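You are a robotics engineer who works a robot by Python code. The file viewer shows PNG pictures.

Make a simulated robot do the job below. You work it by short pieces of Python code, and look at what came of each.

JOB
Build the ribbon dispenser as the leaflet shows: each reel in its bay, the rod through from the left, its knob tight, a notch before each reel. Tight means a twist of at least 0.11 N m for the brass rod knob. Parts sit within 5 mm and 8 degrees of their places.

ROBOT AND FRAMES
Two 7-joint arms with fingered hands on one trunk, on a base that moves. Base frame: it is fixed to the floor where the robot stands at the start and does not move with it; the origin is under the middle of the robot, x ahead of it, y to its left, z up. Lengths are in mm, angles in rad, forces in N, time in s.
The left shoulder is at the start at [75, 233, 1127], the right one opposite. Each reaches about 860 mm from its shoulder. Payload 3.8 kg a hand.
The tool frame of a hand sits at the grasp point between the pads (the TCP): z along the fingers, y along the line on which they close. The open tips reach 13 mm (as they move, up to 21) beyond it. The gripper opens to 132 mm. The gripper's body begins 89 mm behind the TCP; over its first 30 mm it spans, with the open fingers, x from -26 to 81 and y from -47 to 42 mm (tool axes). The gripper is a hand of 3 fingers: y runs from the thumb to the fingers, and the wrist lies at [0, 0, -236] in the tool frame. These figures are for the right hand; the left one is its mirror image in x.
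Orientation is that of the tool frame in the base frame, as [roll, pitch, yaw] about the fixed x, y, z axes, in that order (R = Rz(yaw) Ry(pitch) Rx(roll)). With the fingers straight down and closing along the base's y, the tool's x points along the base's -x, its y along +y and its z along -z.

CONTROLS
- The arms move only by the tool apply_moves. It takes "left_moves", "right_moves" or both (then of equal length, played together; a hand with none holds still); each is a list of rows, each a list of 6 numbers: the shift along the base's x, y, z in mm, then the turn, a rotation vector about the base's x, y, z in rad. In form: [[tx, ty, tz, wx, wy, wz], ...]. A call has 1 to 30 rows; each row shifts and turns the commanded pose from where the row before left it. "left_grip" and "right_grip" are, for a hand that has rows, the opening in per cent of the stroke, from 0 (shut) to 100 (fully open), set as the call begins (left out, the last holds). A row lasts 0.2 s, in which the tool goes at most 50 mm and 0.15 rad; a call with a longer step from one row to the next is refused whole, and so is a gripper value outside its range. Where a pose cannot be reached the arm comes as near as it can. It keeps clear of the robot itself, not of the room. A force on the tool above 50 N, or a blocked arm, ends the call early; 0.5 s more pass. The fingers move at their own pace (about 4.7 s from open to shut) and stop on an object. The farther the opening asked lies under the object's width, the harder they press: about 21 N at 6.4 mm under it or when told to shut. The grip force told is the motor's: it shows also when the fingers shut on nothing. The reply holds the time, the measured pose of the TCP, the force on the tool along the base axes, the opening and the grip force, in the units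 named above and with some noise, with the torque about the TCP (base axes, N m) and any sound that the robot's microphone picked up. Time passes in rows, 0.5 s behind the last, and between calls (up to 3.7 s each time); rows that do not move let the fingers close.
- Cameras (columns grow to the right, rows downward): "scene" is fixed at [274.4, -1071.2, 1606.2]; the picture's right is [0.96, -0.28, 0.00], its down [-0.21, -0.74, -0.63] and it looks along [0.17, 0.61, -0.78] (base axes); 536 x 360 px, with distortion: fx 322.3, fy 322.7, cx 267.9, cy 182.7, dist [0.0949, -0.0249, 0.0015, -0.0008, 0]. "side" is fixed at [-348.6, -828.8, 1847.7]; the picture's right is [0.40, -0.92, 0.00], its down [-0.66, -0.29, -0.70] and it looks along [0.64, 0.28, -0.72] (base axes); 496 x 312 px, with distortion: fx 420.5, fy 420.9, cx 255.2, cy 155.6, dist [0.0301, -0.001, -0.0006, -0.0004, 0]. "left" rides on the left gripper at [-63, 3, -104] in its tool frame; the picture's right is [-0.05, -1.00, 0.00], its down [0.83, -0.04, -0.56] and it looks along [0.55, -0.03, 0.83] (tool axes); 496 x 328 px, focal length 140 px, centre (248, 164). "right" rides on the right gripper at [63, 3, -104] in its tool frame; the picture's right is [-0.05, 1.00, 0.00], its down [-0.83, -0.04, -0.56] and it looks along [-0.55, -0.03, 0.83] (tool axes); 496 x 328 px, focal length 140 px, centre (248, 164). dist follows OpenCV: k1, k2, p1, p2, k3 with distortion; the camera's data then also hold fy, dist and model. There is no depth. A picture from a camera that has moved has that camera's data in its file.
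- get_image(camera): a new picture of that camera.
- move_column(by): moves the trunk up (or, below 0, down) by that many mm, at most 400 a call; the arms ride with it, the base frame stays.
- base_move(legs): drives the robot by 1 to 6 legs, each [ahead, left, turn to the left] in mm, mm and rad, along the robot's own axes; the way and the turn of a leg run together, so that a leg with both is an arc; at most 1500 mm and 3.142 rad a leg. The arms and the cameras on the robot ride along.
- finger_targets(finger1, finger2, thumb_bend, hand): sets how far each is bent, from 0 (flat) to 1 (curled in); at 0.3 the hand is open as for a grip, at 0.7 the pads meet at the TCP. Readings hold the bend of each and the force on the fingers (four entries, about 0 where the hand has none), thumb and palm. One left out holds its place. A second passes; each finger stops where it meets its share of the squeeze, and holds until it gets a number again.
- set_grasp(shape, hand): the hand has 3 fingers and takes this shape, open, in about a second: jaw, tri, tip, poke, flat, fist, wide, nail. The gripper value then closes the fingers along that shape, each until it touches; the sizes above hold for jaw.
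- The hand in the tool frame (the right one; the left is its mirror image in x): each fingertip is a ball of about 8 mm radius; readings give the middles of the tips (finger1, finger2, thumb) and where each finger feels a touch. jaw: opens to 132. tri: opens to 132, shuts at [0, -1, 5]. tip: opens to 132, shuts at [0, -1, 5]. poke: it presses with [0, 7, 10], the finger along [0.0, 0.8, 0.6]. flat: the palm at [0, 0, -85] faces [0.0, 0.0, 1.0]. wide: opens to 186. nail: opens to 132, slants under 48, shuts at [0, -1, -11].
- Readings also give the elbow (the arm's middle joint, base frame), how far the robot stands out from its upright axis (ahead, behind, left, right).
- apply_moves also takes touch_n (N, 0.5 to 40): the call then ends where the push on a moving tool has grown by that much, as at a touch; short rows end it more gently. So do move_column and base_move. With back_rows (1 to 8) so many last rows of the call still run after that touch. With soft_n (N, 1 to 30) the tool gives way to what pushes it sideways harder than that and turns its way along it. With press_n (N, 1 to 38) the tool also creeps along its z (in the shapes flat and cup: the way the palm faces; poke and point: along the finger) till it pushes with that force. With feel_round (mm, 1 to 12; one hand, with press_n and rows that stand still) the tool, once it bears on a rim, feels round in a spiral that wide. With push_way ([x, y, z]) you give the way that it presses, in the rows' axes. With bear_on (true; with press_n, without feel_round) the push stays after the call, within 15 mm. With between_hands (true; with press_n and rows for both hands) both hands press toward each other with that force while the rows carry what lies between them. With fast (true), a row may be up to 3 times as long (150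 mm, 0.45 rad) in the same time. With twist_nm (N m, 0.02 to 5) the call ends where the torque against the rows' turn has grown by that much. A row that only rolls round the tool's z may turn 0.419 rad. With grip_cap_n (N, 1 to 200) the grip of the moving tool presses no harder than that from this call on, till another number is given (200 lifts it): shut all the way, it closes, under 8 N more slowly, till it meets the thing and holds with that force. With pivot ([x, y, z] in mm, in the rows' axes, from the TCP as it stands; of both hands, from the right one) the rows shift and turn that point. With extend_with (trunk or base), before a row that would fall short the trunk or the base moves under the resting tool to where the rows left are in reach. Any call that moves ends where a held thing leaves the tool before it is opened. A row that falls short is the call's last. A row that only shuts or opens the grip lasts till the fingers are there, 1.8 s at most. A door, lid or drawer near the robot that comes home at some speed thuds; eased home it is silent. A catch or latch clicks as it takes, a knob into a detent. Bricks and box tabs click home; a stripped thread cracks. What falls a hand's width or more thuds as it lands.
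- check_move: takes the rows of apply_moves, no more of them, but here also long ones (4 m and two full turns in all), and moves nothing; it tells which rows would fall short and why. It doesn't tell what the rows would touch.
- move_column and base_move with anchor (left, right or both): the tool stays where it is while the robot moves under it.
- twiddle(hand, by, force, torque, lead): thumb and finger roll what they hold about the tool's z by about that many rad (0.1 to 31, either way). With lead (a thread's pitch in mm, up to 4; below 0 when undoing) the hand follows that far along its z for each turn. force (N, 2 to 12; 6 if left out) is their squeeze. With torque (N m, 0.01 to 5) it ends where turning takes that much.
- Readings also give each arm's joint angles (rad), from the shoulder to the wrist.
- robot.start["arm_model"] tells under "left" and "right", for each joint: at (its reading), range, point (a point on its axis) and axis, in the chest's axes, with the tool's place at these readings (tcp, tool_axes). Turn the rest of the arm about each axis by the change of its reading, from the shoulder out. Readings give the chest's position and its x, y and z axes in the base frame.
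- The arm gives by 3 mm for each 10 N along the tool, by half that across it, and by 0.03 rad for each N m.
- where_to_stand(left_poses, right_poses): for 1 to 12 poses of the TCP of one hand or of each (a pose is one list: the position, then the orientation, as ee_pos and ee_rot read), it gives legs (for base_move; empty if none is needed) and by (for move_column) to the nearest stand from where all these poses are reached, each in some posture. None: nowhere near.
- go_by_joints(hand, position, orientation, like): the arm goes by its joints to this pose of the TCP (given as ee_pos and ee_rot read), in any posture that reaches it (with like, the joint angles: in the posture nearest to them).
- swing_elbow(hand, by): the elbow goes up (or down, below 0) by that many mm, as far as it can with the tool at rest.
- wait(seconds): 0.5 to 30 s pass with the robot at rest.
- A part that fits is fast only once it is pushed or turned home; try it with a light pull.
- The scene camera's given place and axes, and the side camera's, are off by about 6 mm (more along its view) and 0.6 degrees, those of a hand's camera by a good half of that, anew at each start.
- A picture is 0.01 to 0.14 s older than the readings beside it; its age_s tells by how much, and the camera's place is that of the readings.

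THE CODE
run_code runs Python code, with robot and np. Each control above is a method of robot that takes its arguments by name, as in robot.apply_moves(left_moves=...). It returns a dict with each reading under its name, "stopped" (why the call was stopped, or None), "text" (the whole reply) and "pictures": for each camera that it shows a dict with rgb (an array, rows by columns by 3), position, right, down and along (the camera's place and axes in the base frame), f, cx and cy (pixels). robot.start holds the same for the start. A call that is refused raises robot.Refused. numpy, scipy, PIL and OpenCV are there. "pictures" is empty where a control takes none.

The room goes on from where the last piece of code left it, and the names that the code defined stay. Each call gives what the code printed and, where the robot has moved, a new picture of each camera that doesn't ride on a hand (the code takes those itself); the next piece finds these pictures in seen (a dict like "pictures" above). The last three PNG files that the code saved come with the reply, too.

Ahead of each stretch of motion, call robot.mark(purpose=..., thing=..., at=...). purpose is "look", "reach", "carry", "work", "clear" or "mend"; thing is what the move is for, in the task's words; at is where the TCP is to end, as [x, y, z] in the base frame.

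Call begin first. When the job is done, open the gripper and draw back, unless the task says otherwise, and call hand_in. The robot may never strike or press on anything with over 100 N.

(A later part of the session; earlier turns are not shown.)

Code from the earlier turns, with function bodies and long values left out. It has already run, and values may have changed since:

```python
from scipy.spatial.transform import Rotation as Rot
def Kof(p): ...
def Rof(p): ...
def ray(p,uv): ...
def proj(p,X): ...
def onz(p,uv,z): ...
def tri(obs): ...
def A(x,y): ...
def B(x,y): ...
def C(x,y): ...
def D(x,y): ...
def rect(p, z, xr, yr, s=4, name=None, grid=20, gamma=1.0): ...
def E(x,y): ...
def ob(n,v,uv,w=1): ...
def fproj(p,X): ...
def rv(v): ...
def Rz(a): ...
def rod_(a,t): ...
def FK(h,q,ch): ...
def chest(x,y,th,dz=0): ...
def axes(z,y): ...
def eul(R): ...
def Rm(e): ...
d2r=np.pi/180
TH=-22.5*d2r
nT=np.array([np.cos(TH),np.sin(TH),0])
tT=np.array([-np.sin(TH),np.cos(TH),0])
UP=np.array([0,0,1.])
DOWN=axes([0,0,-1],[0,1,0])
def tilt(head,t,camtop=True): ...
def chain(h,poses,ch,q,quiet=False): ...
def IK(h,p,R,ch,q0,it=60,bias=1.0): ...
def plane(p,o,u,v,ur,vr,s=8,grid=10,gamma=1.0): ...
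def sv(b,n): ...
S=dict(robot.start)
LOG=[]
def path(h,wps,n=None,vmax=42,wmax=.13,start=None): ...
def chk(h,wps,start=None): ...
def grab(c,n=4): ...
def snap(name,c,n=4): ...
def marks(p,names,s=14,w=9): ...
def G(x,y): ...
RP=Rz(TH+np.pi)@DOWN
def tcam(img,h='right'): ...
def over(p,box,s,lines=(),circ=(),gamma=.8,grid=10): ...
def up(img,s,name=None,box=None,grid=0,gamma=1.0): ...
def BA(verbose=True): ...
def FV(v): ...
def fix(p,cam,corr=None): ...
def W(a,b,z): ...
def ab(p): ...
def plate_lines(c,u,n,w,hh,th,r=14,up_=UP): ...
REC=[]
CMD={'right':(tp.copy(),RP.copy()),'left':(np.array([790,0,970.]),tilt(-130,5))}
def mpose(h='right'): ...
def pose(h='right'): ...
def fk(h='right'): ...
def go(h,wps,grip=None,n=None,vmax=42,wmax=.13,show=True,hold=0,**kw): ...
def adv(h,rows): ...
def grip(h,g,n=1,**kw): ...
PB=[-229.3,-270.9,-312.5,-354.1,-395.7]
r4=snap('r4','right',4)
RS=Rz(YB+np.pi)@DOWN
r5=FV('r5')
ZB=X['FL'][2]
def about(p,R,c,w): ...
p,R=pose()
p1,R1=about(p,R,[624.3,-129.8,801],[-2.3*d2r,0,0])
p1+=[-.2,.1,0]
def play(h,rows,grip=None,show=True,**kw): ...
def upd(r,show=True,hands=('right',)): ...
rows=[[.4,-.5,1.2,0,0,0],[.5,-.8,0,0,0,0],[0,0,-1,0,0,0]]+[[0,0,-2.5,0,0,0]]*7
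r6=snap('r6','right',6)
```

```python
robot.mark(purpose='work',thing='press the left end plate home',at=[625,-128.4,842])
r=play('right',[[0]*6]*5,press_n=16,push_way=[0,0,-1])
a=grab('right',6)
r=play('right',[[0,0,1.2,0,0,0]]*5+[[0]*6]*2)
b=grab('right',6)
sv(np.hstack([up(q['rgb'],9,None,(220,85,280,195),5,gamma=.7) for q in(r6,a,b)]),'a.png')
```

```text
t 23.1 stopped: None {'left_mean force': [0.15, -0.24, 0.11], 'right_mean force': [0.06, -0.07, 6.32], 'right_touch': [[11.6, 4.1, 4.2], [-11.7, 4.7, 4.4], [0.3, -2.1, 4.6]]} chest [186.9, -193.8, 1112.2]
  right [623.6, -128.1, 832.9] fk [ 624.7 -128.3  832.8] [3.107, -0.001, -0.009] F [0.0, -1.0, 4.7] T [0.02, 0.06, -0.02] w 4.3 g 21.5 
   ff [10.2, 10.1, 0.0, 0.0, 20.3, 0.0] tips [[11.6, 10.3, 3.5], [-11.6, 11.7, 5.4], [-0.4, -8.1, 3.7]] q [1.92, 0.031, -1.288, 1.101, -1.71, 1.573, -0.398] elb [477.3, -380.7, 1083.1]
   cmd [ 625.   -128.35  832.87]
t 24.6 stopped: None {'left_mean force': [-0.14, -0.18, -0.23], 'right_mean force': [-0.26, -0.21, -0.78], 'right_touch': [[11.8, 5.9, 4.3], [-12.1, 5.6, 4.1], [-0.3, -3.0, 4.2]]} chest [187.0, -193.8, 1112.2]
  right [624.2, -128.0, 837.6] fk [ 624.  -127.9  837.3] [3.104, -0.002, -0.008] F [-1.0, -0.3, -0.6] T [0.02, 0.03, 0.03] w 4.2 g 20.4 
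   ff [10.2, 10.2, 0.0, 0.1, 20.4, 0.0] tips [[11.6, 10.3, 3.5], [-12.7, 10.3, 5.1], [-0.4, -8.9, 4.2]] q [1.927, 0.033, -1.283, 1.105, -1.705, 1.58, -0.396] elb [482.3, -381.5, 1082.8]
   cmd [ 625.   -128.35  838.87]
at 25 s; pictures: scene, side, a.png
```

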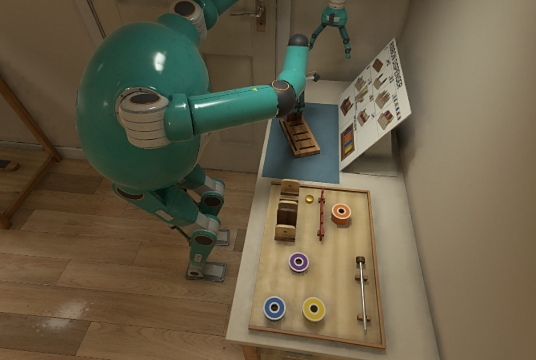

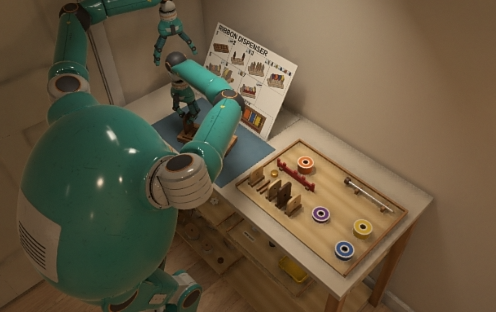

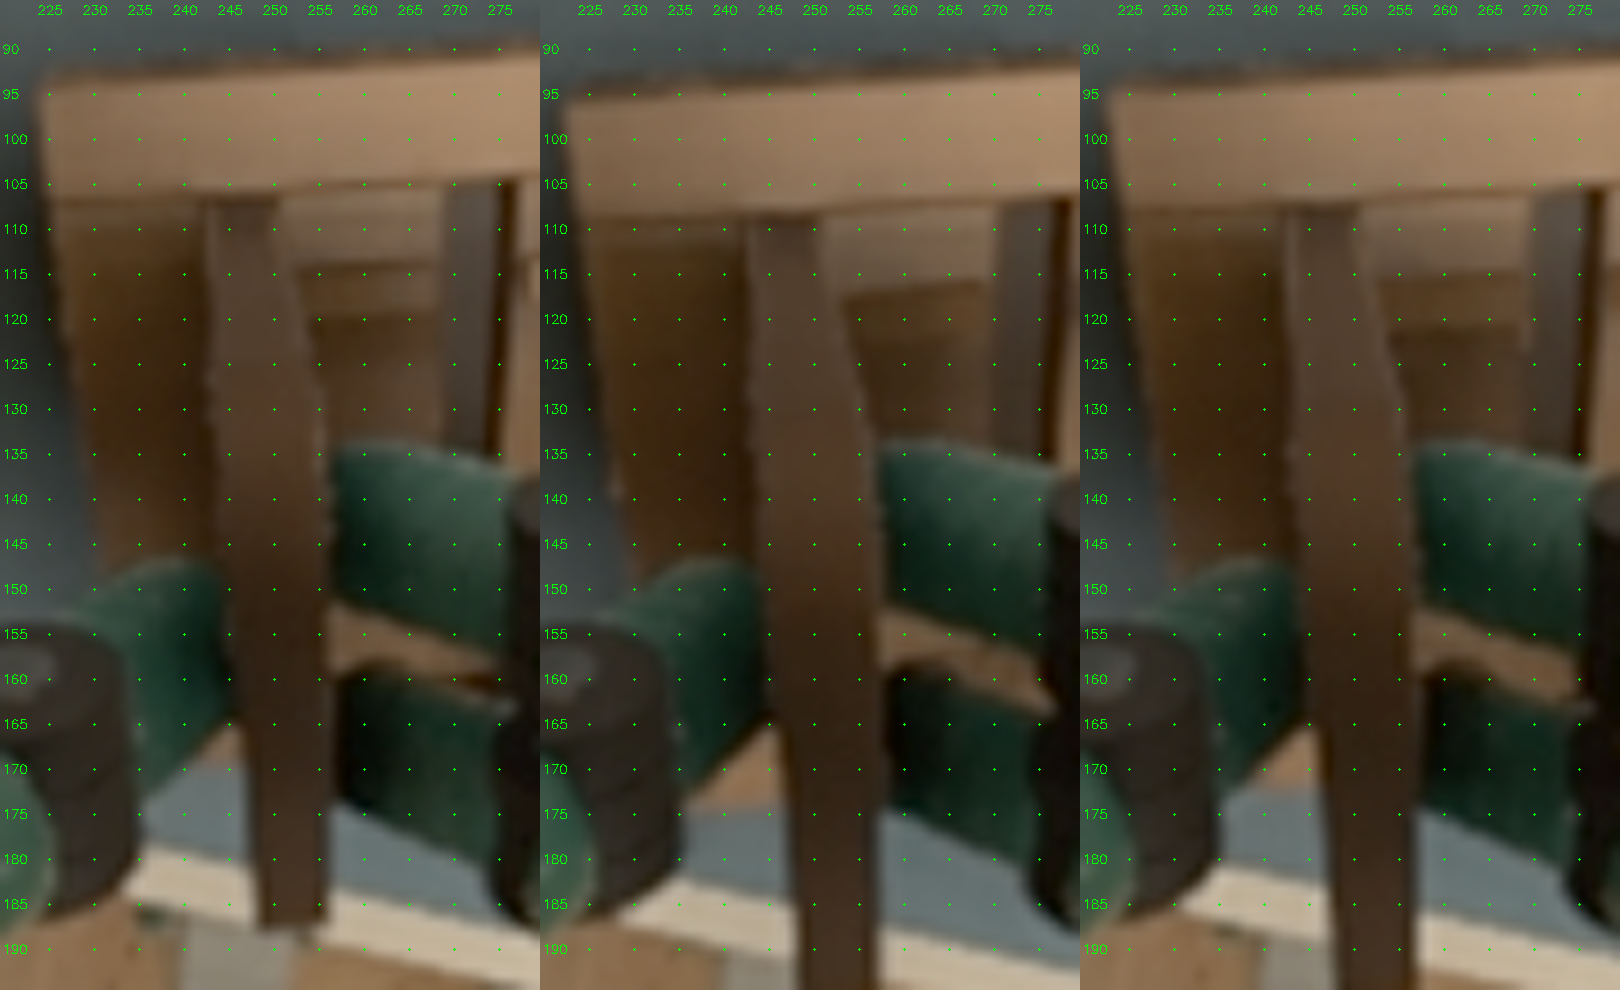

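```python
print(LOG[-2])
for q in (r4,r5,r6,a,b):
    col=q['rgb'][178:205,250:255].astype(float).mean((1,2));d=np.diff(col);i=d.argmax();w=np.clip(d[i-1:i+2],0,None);print(178.5+i+(w[2]-w[0])/w.sum())
tc=tcam(None)
for top in(11,13,15,17,19,21,23):
    print(top,max(fproj(tc,np.array(plate_lines(np.array([0,1,88.-top]),np.array([1,0,0.]),np.array([0,1,0.]),56.5,88,8,14,np.array([0,0,-1.]))[0]))[:,1]))
```

```text
time: 23.1
left_ee_pos: [790.0, 0.1, 970.5]
left_ee_rot: [-3.139, -0.087, -2.272]
left_wrist_force: [0.0, 0.2, 0.3]
left_mean force: [0.15, -0.24, 0.11]
left_wrist_torque: [0.02, 0.01, 0.02]
left_width: 131.8
left_grasp_force: 0.0
left_shape: jaw
left_bend: [0.3, 0.3, 0.3]
left_finger forces: [0.1, 0.0, 0.0, 0.0, 0.0, 0.0]
left_fingertips: [[-12.0, 74.1, 5.4], [12.1, 74.3, 5.6], [-0.6, -74.4, 3.3]]
left_joint angles: [1.89, 1.408, -1.363, 1.417, -1.278, 1.604, 0.04]
left_elbow: [563.5, 192.1, 1187.7]
right_ee_pos: [623.6, -128.1, 832.9]
right_ee_rot: [3.107, -0.001, -0.009]
right_wrist_force: [0.0, -1.0, 4.7]
right_mean force: [0.06, -0.07, 6.32]
right_wrist_torque: [0.02, 0.06, -0.02]
right_width: 4.3
right_grasp_force: 21.5
right_shape: jaw
right_bend: [0.69, 0.69, 0.7]
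right_finger forces: [10.2, 10.1, 0.0, 0.0, 20.3, 0.0]
right_fingertips: [[11.6, 10.3, 3.5], [-11.6, 11.7, 5.4], [-0.4, -8.1, 3.7]]
right_touch: [[11.6, 4.1, 4.2], [-11.7, 4.7, 4.4], [0.3, -2.1, 4.6]]
right_joint angles: [1.92, 0.031, -1.288, 1.101, -1.71, 1.573, -0.398]
right_elbow: [477.3, -380.7, 1083.1]
right joints allow a turn about the tool's z of: [3.491, -2.618]
trunk travel left (down, up): [-411.0, 71.0]
robot x, y, heading: [163.5, -183.8, -0.301]
stands out: [631.0, 280.0, 550.0, 317.0]
chest position: [186.9, -193.8, 1112.2]
chest axes: [[0.8846, -0.2715, -0.3792], [0.2935, 0.956, 0.0001], [0.3625, -0.1113, 0.9253]]
187.52492944496709
187.6746835443038
187.6917098445596
196.3382502543235
195.8090717299578
11 185.8930381947826
13 187.46306722772184
15 189.07634491411767
17 190.73468322795054
19 192.43999679769618
21 194.19431028042618
23 195.99976638082848
at 25 s; pictures: none, as the robot has not moved
```

```python
play('right',[[0,0,-2,0,0,0]]*3,touch_n=4,show=False)
grip('right',12,show=False)
p,R=pose();print(p)
go('right',[([624.5,-131,872],RS)],vmax=14,show=False)
grip('right',0,show=False)
play('right',[[0,0,-1.5,0,0,0]]*8,touch_n=3)
a=grab('right',6)
play('right',[[0]*6]*6,press_n=22,push_way=[0,0,-1])
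b=grab('right',6)
sv(np.hstack([up(q['rgb'],8,None,(205,85,295,195),5,gamma=.7) for q in(a,b)]),'a.png')
```

```text
[ 625.   -128.35  832.87]
t 30.3 stopped: stopped in row 3 (right hand): the force on the tool changed by as much as was asked; the commanded pose now lies on the row's line, as far along as the tool got {} chest [186.9, -193.8, 1112.2]
  right [624.3, -131.1, 869.2] fk [ 624.  -131.   868.7] [3.136, -0.003, -0.006] F [-0.1, 0.5, 1.1] T [0.02, -0.05, 0.01] w 0.0 g 3.1 
   ff [0.0, 0.0, 0.1, 0.0, 0.0, 0.0] tips [[11.8, 2.8, 4.1], [-11.8, 3.8, 4.2], [0.5, -5.8, 3.4]] q [1.958, 0.082, -1.239, 1.162, -1.67, 1.604, -0.382] elb [483.9, -396.3, 1101.5]
   cmd [ 624.5  -131.    868.92]
t 31.6 stopped: None {'left_mean force': [0.0, -0.02, 0.03], 'right_mean force': [-0.07, -0.14, 16.08]} chest [186.0, -193.9, 1112.9]
  right [624.5, -130.6, 867.5] fk [ 625.  -129.6  865.1] [-3.139, -0.009, -0.006] F [0.4, 0.2, 20.9] T [0.07, 0.01, -0.02] w 0.0 g 21.0 
   ff [0.0, 0.0, 0.0, 0.1, 0.1, 0.0] tips [[11.8, -1.5, 2.7], [-12.1, -1.6, 1.7], [0.4, -4.1, 2.5]] q [1.951, 0.08, -1.243, 1.161, -1.676, 1.592, -0.384] elb [484.9, -394.1, 1099.6]
   cmd [ 624.5  -131.    866.28]
at 32 s; pictures: scene, side, a.png
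```

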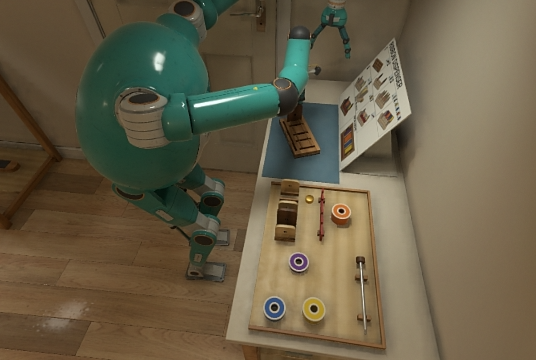

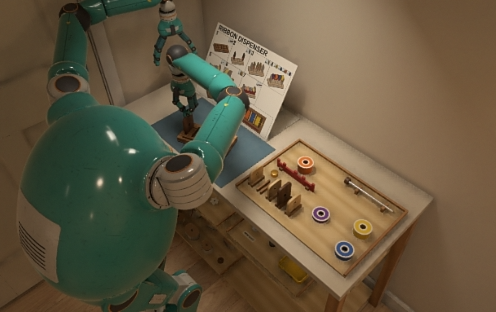

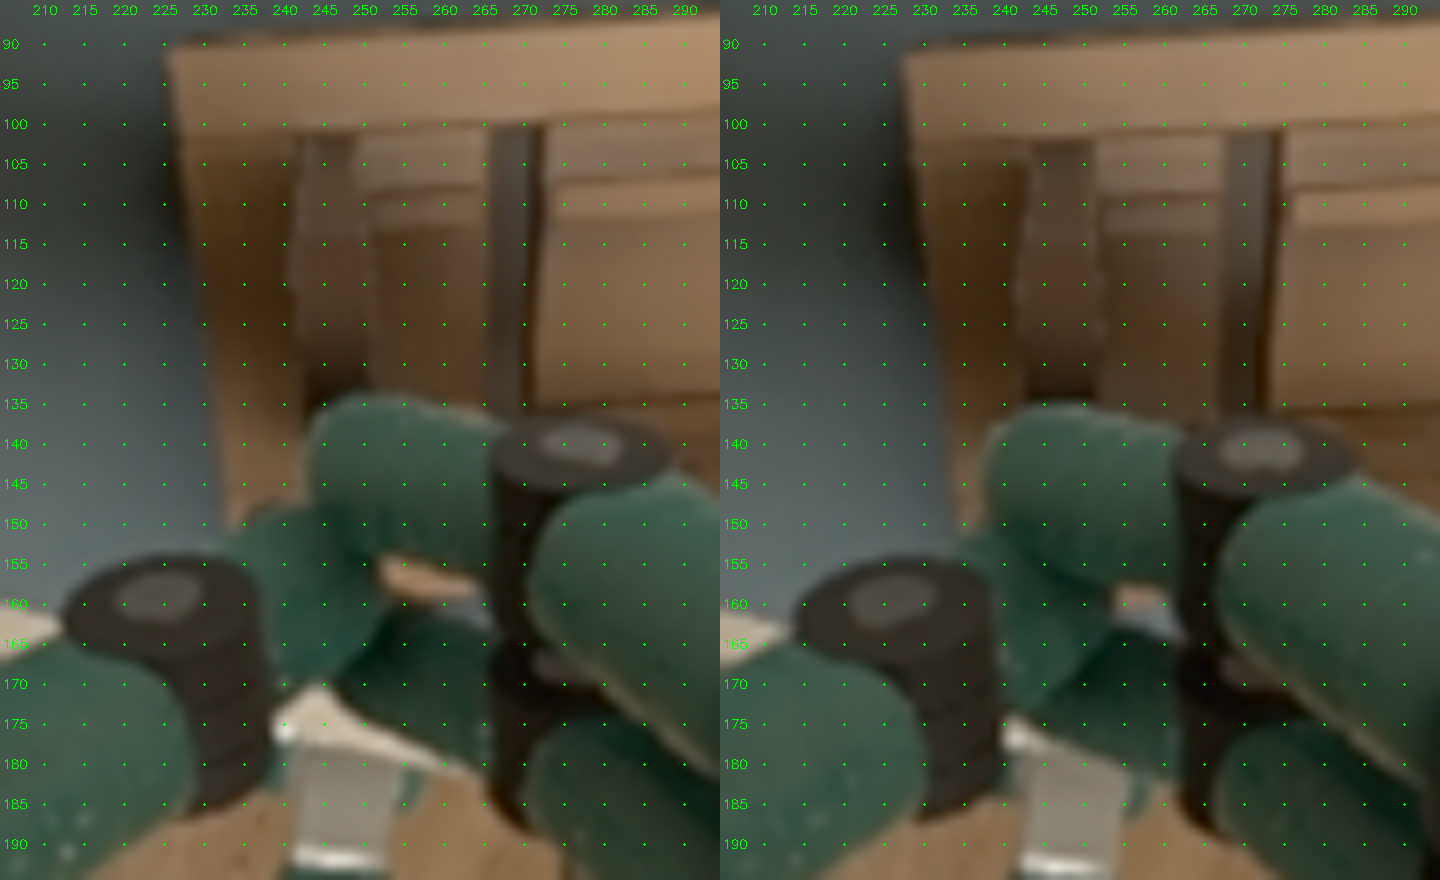

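```python
CMD['right']=(np.array([624.5,-131,860.3]),RS)
go('right',[([624.5,-130.3,871],RS)],n=3,grip=16,hold=1)
go('right',[([624.5,-130,849],RS)],vmax=12,show=False)
grip('right',0,n=3)
a=grab('right',8);la=grab('left',8)
play('right',[[0,0,1.3,0,0,0]]*3+[[0]*6]*4)
b=grab('right',8);lb=grab('left',8)
for q in (a,b):
    col=q['rgb'][172:205,247:252].astype(float).mean((1,2));d=np.diff(col);i=d.argmax();w=np.clip(d[i-1:i+2],0,None);print(172.5+i+(w[2]-w[0])/w.sum())
sv(np.hstack([up(q['rgb'],8,None,(205,85,295,195),5,gamma=.7) for q in(a,b)]),'a.png')
df=np.clip(128+3*(la['rgb'].astype(int)-lb['rgb']),0,255).astype(np.uint8)
sv(np.hstack([up(q,7,None,(190,140,300,240),10) for q in(lb['rgb'],df)]),'b.png')
```

```text
t 32.9 stopped: None {} chest [188.2, -193.3, 1112.5]
  right [624.4, -129.1, 866.7] fk [ 624.2 -130.3  866.3] [3.141, 0.003, -0.006] F [0.3, 0.2, -0.5] T [-0.01, 0.01, 0.01] w 22.1 g 0.2 
   ff [0.0, 0.0, 0.0, 0.1, 0.0, 0.0] tips [[11.5, 18.9, 5.9], [-12.1, 19.7, 5.4], [0.3, -20.2, 3.3]] q [1.955, 0.079, -1.241, 1.154, -1.667, 1.599, -0.387] elb [482.7, -393.2, 1098.2]
   cmd [ 624.5 -130.3  871. ]
t 35.9 stopped: None {'left_mean force': [-0.08, -0.07, 0.0], 'right_mean force': [0.09, -0.31, 0.18], 'right_touch': [[11.0, 3.0, 4.5], [-12.1, 4.1, 5.7], [0.3, -4.4, 3.4]]} chest [188.2, -193.3, 1112.6]
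  right [623.7, -129.8, 846.0] fk [ 624.1 -130.5  844. ] [3.141, 0.003, -0.006] F [0.5, -1.2, -0.7] T [-0.02, 0.0, -0.01] w 4.1 g 20.8 
   ff [10.5, 9.6, 0.0, 0.0, 19.6, 0.0] tips [[12.0, 9.2, 5.6], [-11.9, 9.9, 5.5], [0.4, -10.0, 4.7]] q [1.923, 0.068, -1.269, 1.145, -1.689, 1.567, -0.393] elb [480.8, -392.5, 1086.3]
   cmd [ 624.5 -130.   849. ]
t 37.4 stopped: None {'left_mean force': [-0.12, 0.15, -0.27], 'right_mean force': [-0.01, -0.43, -0.52], 'right_touch': [[11.9, 2.9, 4.7], [-11.8, 3.7, 5.1], [0.3, -3.4, 4.5]]} chest [188.2, -193.3, 1112.6]
  right [623.5, -129.5, 847.5] fk [ 623.9 -130.3  847.1] [3.141, 0.003, -0.006] F [0.7, -1.0, -0.2] T [-0.05, 0.02, -0.03] w 4.1 g 20.8 
   ff [10.4, 9.4, 0.0, 0.0, 19.6, 0.1] tips [[12.0, 9.2, 5.6], [-11.9, 9.9, 5.5], [0.4, -10.0, 4.7]] q [1.927, 0.07, -1.265, 1.148, -1.686, 1.571, -0.391] elb [482.3, -394.7, 1087.0]
   cmd [ 624.5 -130.   852.9]
194.17191601049868
194.00571620712844
at 37 s; pictures: scene, side, a.png, b.png
```

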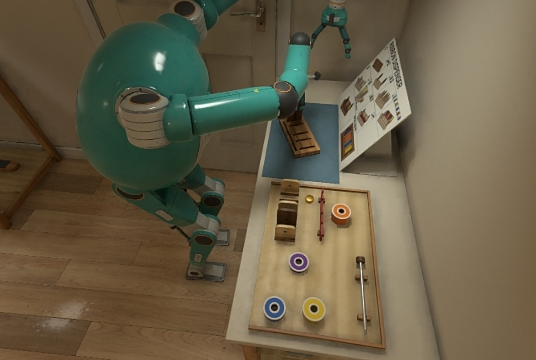

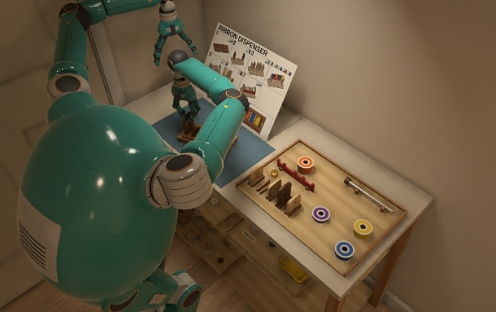

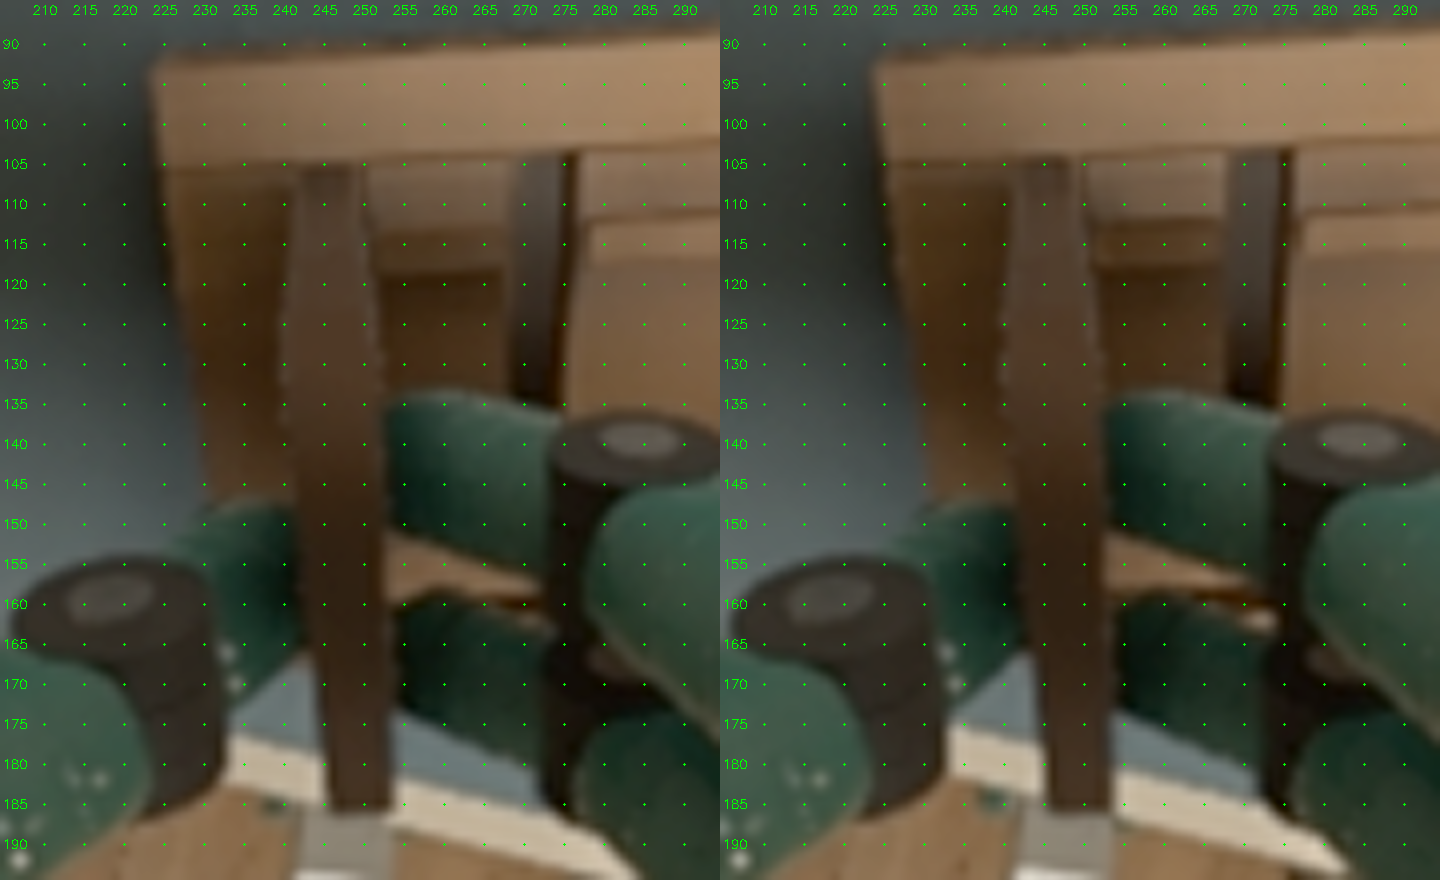

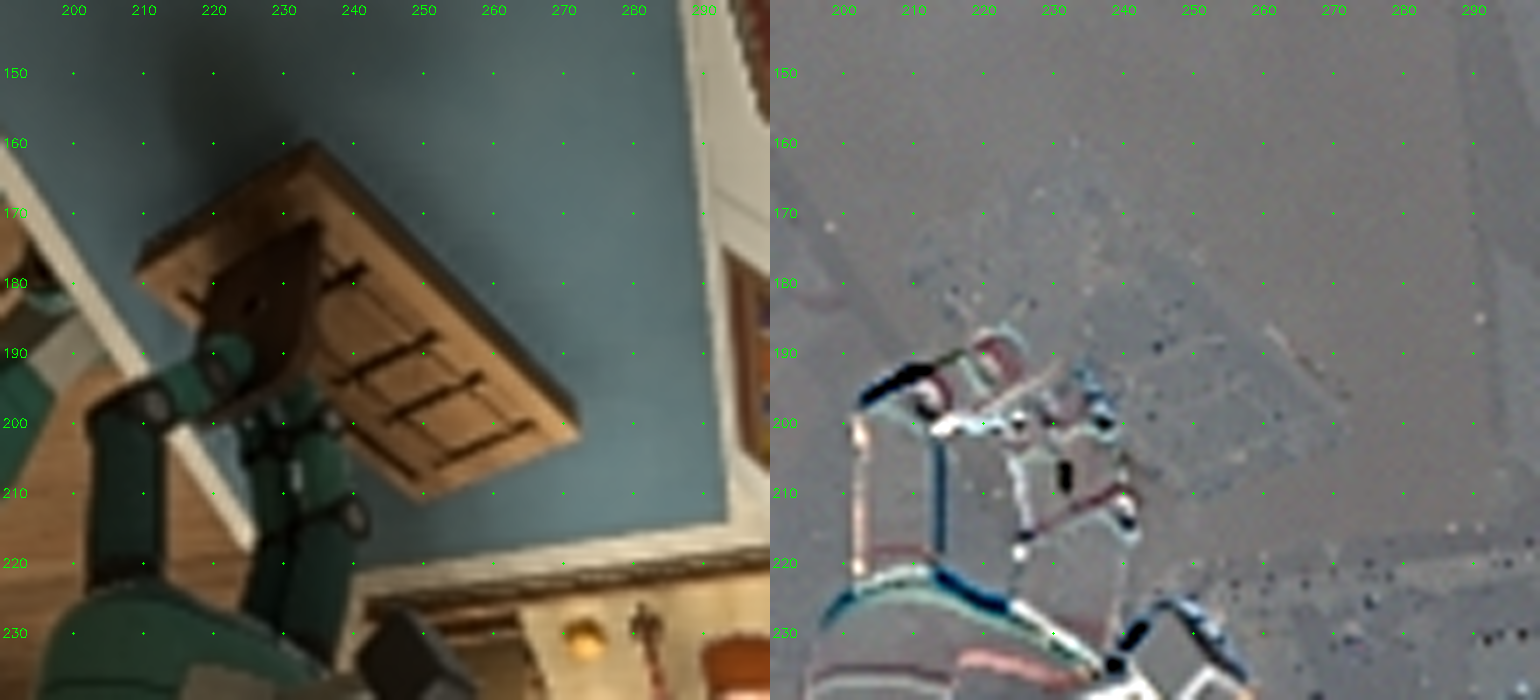

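```python
CMD['right']=(np.array([624.2,-130,848.]),RS)
play('right',[[0,0,-2,0,0,0]]*4,touch_n=4)
robot.mark(purpose='clear',thing='left end plate',at=[624,-130,890])
grip('right',20,show=False)
g=W(115.3,PB[3]+.3,843)
robot.mark(purpose='reach',thing='second dark end plate',at=g.tolist())
go('right',[([624.2,-130,885],RS),([560,-330,905],Rz(TH/2+np.pi)@DOWN),(g+UP*55,RP),(g+UP*28,RP)])
r7=snap('r7','right',4)
L=[]
for i in(0,2,3,4): L+=plate_lines(W(115.3,PB[i],768),nT,tT,56.5,87 if i%2 else 69,8)
sv(over(r7,(130,60,330,200),7,L,gamma=.6),'a.png')
print(r7['position']-(pose()[0]+pose()[1]@tcam(None)['position']))
```

```text
t 39.0 stopped: stopped in row 4 (right hand): the force on the tool changed by as much as was asked; the commanded pose now lies on the row's line, as far along as the tool got {'right_touch': [[10.9, 3.2, 5.2], [-12.7, 4.3, 4.8], [-0.2, -3.7, 4.4]]} chest [188.1, -193.4, 1112.5]
  right [624.6, -130.2, 844.1] fk [ 624.4 -130.5  843.2] [3.141, 0.003, -0.006] F [0.1, -0.6, 1.0] T [-0.04, -0.01, -0.02] w 4.1 g 21.4 
   ff [10.8, 9.5, 0.0, 0.0, 19.8, 0.0] tips [[12.0, 9.2, 5.6], [-11.9, 9.9, 5.5], [0.4, -10.0, 4.7]] q [1.923, 0.066, -1.271, 1.141, -1.689, 1.566, -0.393] elb [482.4, -390.9, 1086.9]
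   cmd [ 624.2 -130.   843.6]
t 44.2 stopped: None {} chest [188.2, -193.3, 1112.6]
  right [456.2, -573.2, 870.4] fk [ 456.4 -573.   869.4] [-3.137, -0.002, -0.394] F [0.0, -0.6, -0.1] T [-0.01, 0.01, -0.01] w 26.4 g 0.0 
   ff [0.0, 0.1, 0.1, 0.0, 0.0, 0.1] tips [[12.3, 21.2, 4.8], [-12.4, 20.4, 5.5], [0.4, -21.9, 3.3]] q [1.379, 1.541, -0.993, 2.222, -1.543, 1.463, -0.442] elb [216.1, -751.0, 1136.1]
   cmd [ 456.17 -571.9   871.  ]
[-0.41 -0.8  -1.8 ]
at 44 s; pictures: scene, side, a.png
```

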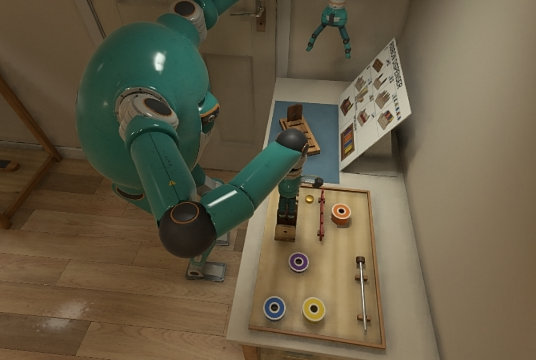

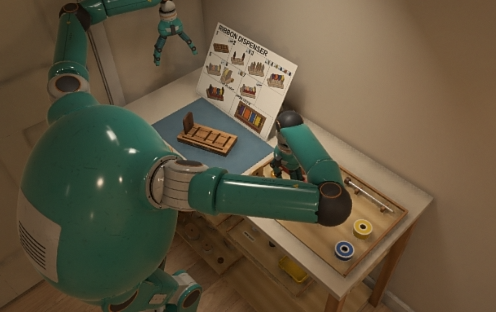

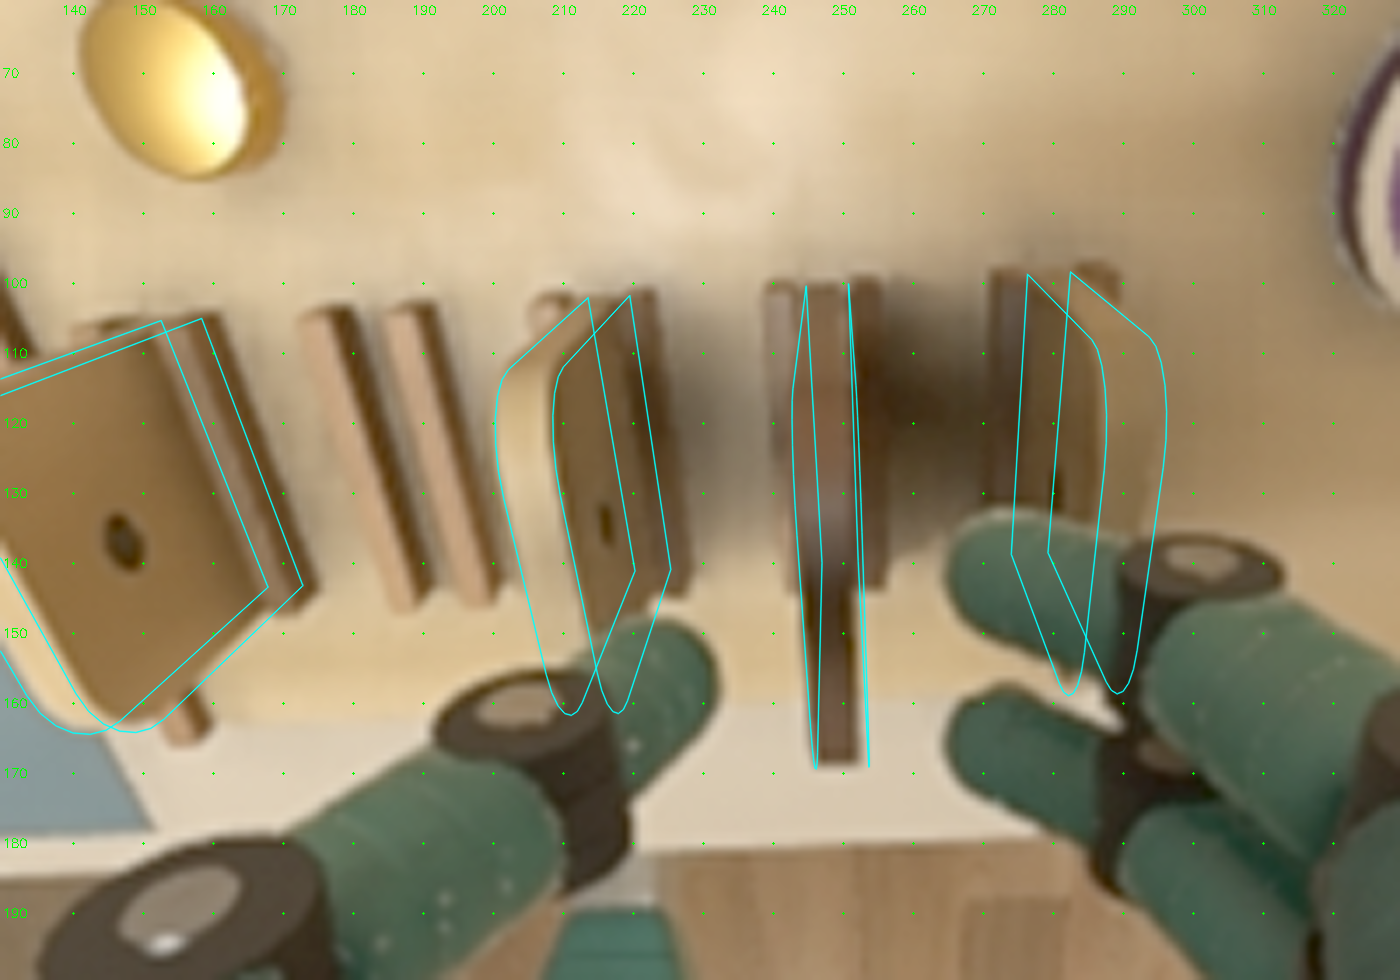

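```python
g=g+tT*.4
go('right',[(g,RP)],vmax=16,show=False)
grip('right',0)
robot.mark(purpose='carry',thing='second dark end plate to the right slot',at=[624,-287.5,843])
go('right',[(g+UP*25,RP),(g+UP*85,RP),([560,-400,925],Rz(TH/3+np.pi)@DOWN),([624,-287.5,885],RS),([624,-287.5,866],RS)],vmax=32)
r8=snap('r8','right',10)
sv(np.hstack([up(r8['rgb'],8,None,(190,80,290,200),10,gamma=.7),up(r8['rgb'],24,None,(232,90,262,130),5,gamma=.7)]),'a.png')
```

```text
t 47.0 stopped: None {'left_mean force': [0.08, -0.05, 0.03], 'right_mean force': [-0.11, 0.09, 0.07], 'right_touch': [[10.8, 4.0, 4.5], [-12.5, 4.4, 4.8], [0.7, -3.5, 3.2]]} chest [188.5, -192.3, 1111.1]
  right [455.9, -570.6, 841.0] fk [ 456.4 -572.3  842.7] [-3.137, -0.002, -0.394] F [-0.2, -0.2, 0.4] T [-0.03, 0.0, -0.04] w 3.2 g 20.6 
   ff [11.4, 9.5, 0.0, 0.1, 20.3, 0.0] tips [[12.0, 9.6, 4.7], [-11.8, 9.0, 4.9], [-0.3, -10.8, 4.3]] q [1.365, 1.524, -1.061, 2.22, -1.609, 1.403, -0.429] elb [219.4, -751.6, 1127.4]
   cmd [ 456.32 -571.53  843.  ]
t 50.6 stopped: None {'right_touch': [[10.8, 2.9, 5.4], [-11.7, 3.8, 5.9], [0.2, -3.7, 3.6]]} chest [187.7, -193.6, 1111.5]
  right [623.9, -286.4, 866.5] fk [ 624.1 -287.9  866.3] [-3.142, -0.005, -0.006] F [-0.7, 0.1, -1.2] T [0.01, 0.01, 0.0] w 3.2 g 20.7 
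   ff [10.8, 9.7, 0.0, 0.1, 20.5, 0.0] tips [[12.0, 9.6, 4.7], [-11.8, 9.0, 4.9], [-0.3, -10.8, 4.3]] q [1.801, 0.517, -1.196, 1.56, -1.682, 1.632, -0.45] elb [467.7, -541.9, 1083.9]
   cmd [ 624.  -287.5  866. ]
at 51 s; pictures: scene, side, a.png
```

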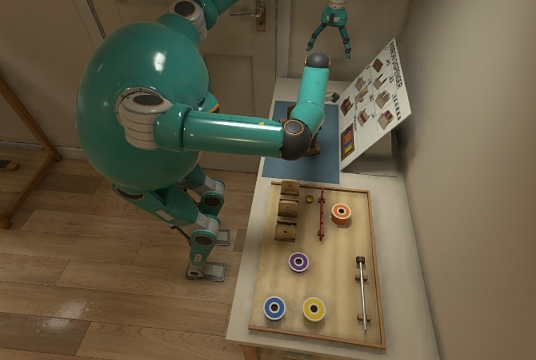

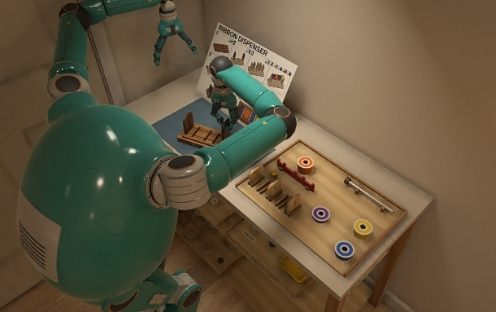

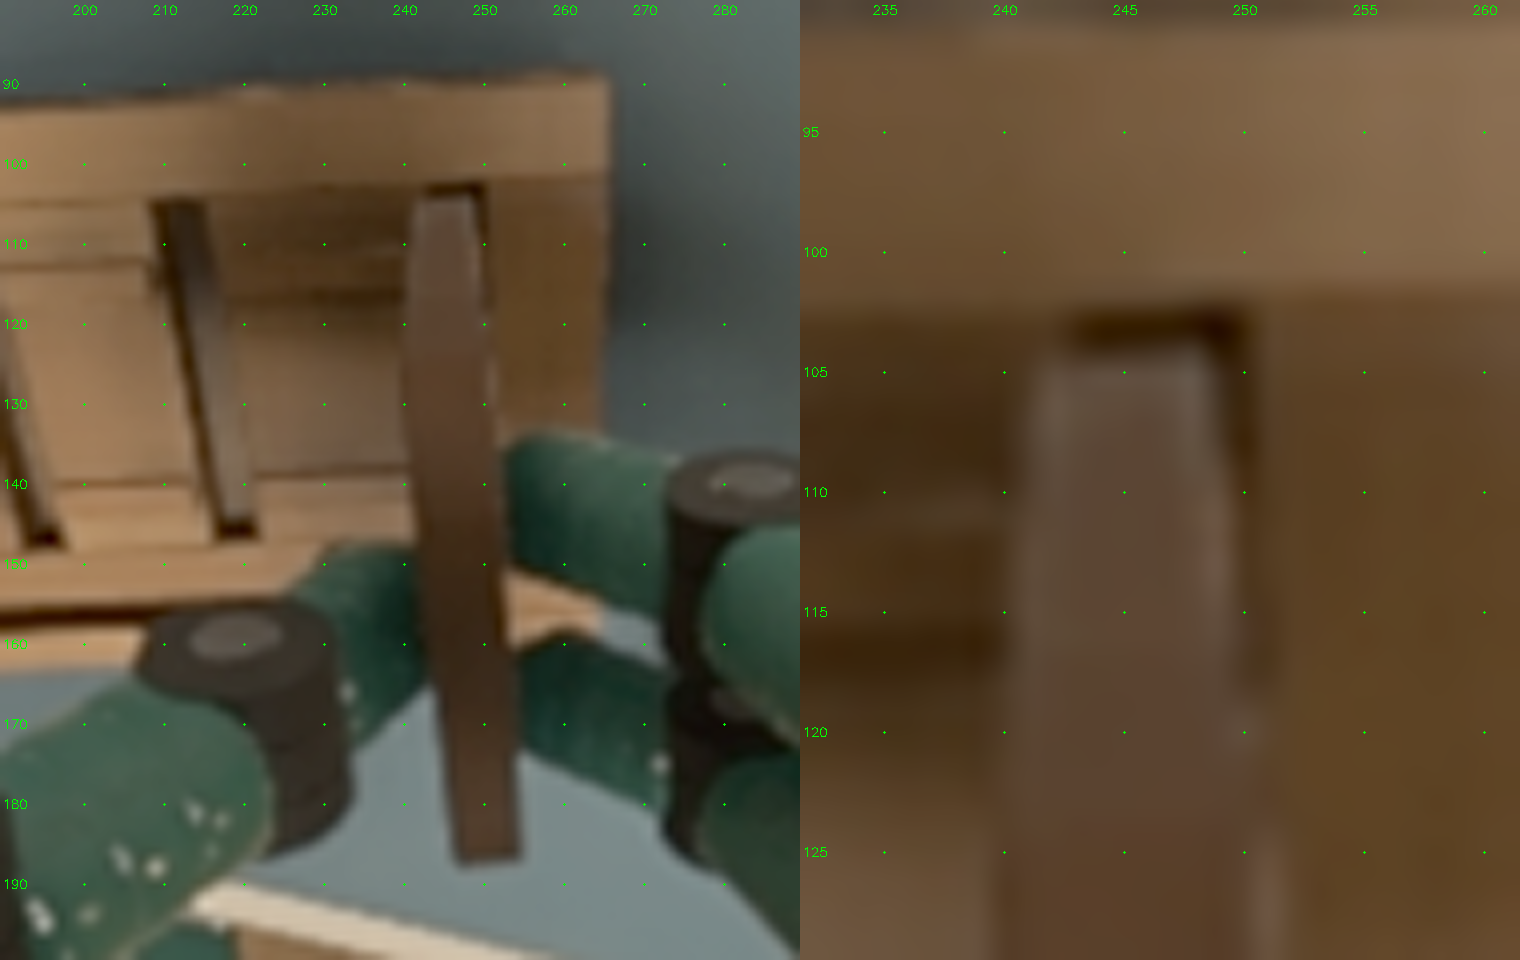

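```python
def cmdcam(img=None,h='right'):
    p,R=pose(h);R=mpose(h)[1];t=tcam(img,h);q=dict(t);q['position']=p+R@t['position']
    for k in('right','down','along'): q[k]=R@t[k]
    return q
def onx(p,uv,x):
    o,d=ray(p,uv); return o+d*(x-o[0])/d[0]
def ony(p,uv,y):
    o,d=ray(p,uv); return o+d*(y-o[1])/d[1]
c=cmdcam(r8['rgb'])
print('slot',onz(c,(246.4,102.2),ZB),'corner',onz(c,(244.9,104.1),866-73),'fartop',onx(c,(245.6,130),652),'neartop',onz(c,(250.4,187.3),876))
print('slot4',onz(c,(211.5,104.3),ZB),onz(c,(219,146.8),ZB))
sv(plane(c,[0,0,ZB],[0,-1,0],[1,0,0],(95,325),(555,680),6,10,.8),'a.png')
```

```text
slot [ 653.58 -286.67  783.94] corner [ 653.18 -284.98  793.  ] fartop [ 652.   -286.72  875.4 ] neartop [ 600.98 -287.66  876.  ]
slot4 [ 653.56 -244.18  783.94] [ 596.18 -243.7   783.94]
at 51 s; pictures: a.png
```

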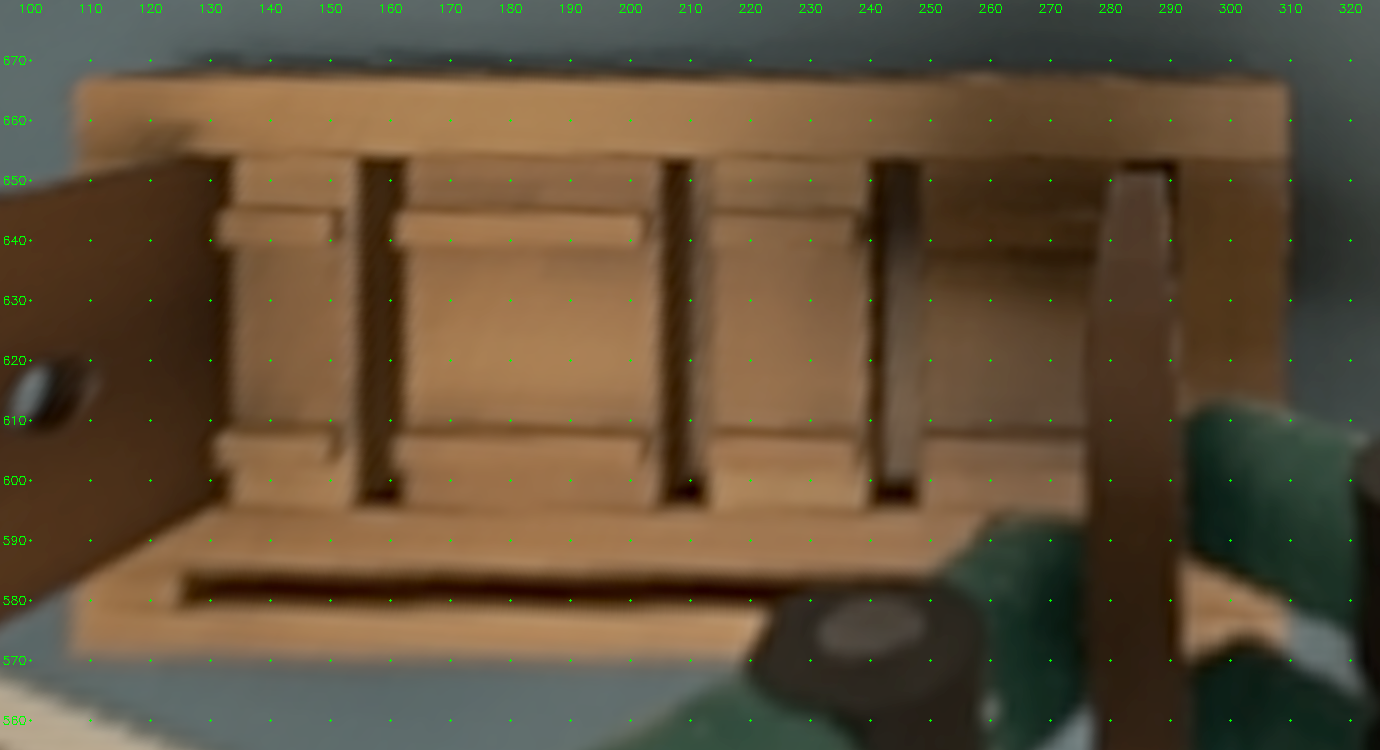

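```python
p,R=pose();p1,R1=about(p,R,[653.18,-284.98,793],[-1.1*d2r,0,-1.35*d2r]);p1+=[-.2,-1.7,0];print(p1)
go('right',[(p1-UP*6,R1),(p1-UP*27,R1)],vmax=2.8,wmax=.015,touch_n=4)
r9=snap('r9','right',6)
sv(np.hstack([up(r9['rgb'],6,None,(190,80,290,200),10,gamma=.7),up(r9['rgb'],18,None,(232,90,262,130),5,gamma=.7)]),'a.png')
```

```text
[ 623.77 -287.11  866.03]
t 53.6 stopped: stopped in row 12 (right hand): the force on the tool changed by as much as was asked; the commanded pose now lies on the row's line, as far along as the tool got {'right_touch': [[11.0, 3.3, 5.2], [-12.4, 4.7, 4.8], [-0.3, -5.0, 4.1]]} chest [187.6, -193.6, 1111.5]
  right [623.7, -286.0, 841.9] fk [ 622.8 -285.9  842.1] [3.124, -0.001, -0.034] F [-0.1, -0.3, 0.5] T [0.02, 0.01, 0.04] w 3.3 g 21.0 
   ff [11.3, 9.8, 0.1, 0.0, 20.8, 0.0] tips [[12.0, 9.6, 4.7], [-11.8, 9.0, 4.9], [-0.3, -10.8, 4.3]] q [1.775, 0.492, -1.229, 1.543, -1.717, 1.611, -0.421] elb [467.0, -535.9, 1074.9]
   cmd [ 623.77 -287.11  842.06]
at 54 s; pictures: scene, side, a.png
```

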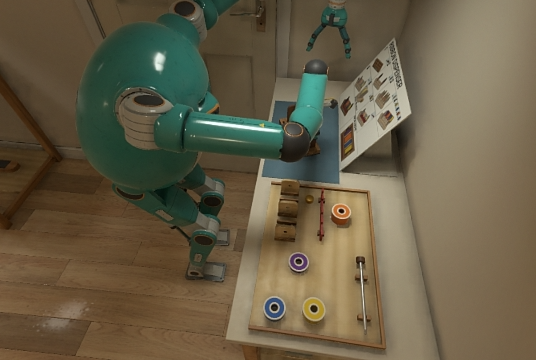

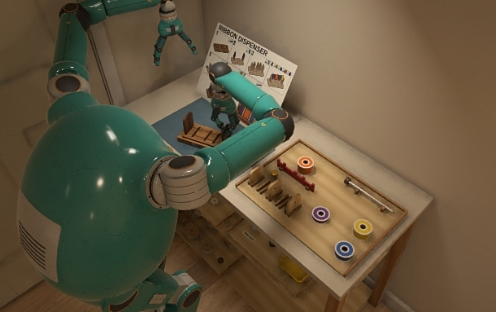

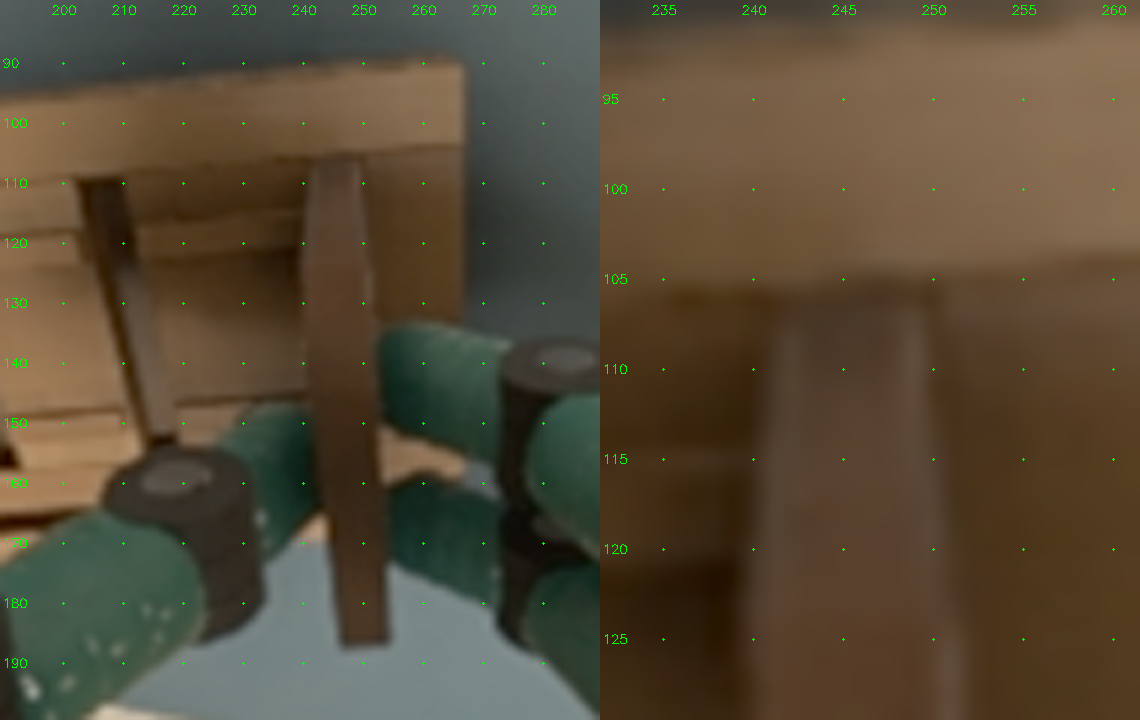

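```python
tc=tcam(None)
for n,uv,x in [('f1 distal',(284,139.5),21.5),('f1 mid',(329.5,163),23),('th distal',(218,158.5),9.5),('th mid',(172.5,184),11)]: print(n,onx(tc,uv,x))
robot.mark(purpose='clear',thing='right end plate',at=[624,-287,890])
r=upd(robot.set_grasp(shape='tip',hand='right'))
print(S['right_bend'])
r9=snap('r9','right',3);up(r9['rgb'],3,'a.png',grid=20,gamma=.8);
```

```text
f1 distal [ 21.5   24.36 -12.72]
f1 mid [ 23.    38.61 -44.48]
th distal [  9.5  -21.77 -13.72]
th mid [ 11.   -41.86 -41.37]
t 54.5 stopped: None {} chest [187.6, -193.6, 1111.5]
  right [623.8, -286.0, 841.7] fk [ 622.6 -285.8  842.1] [3.124, 0.001, -0.034] F [0.1, -0.9, -0.6] T [-0.03, 0.0, -0.02] w 131.8 g 0.0 
   ff [0.0, 0.0, 0.0, 0.1, 0.0, 0.0] tips [[12.1, 67.5, 8.6], [-12.1, 67.2, 7.6], [-0.5, -71.8, 5.1]] q [1.775, 0.492, -1.229, 1.543, -1.716, 1.611, -0.422] elb [467.0, -535.9, 1074.9]
[0.34, 0.34, 0.32]
at 54 s; pictures: scene, side, a.png
```

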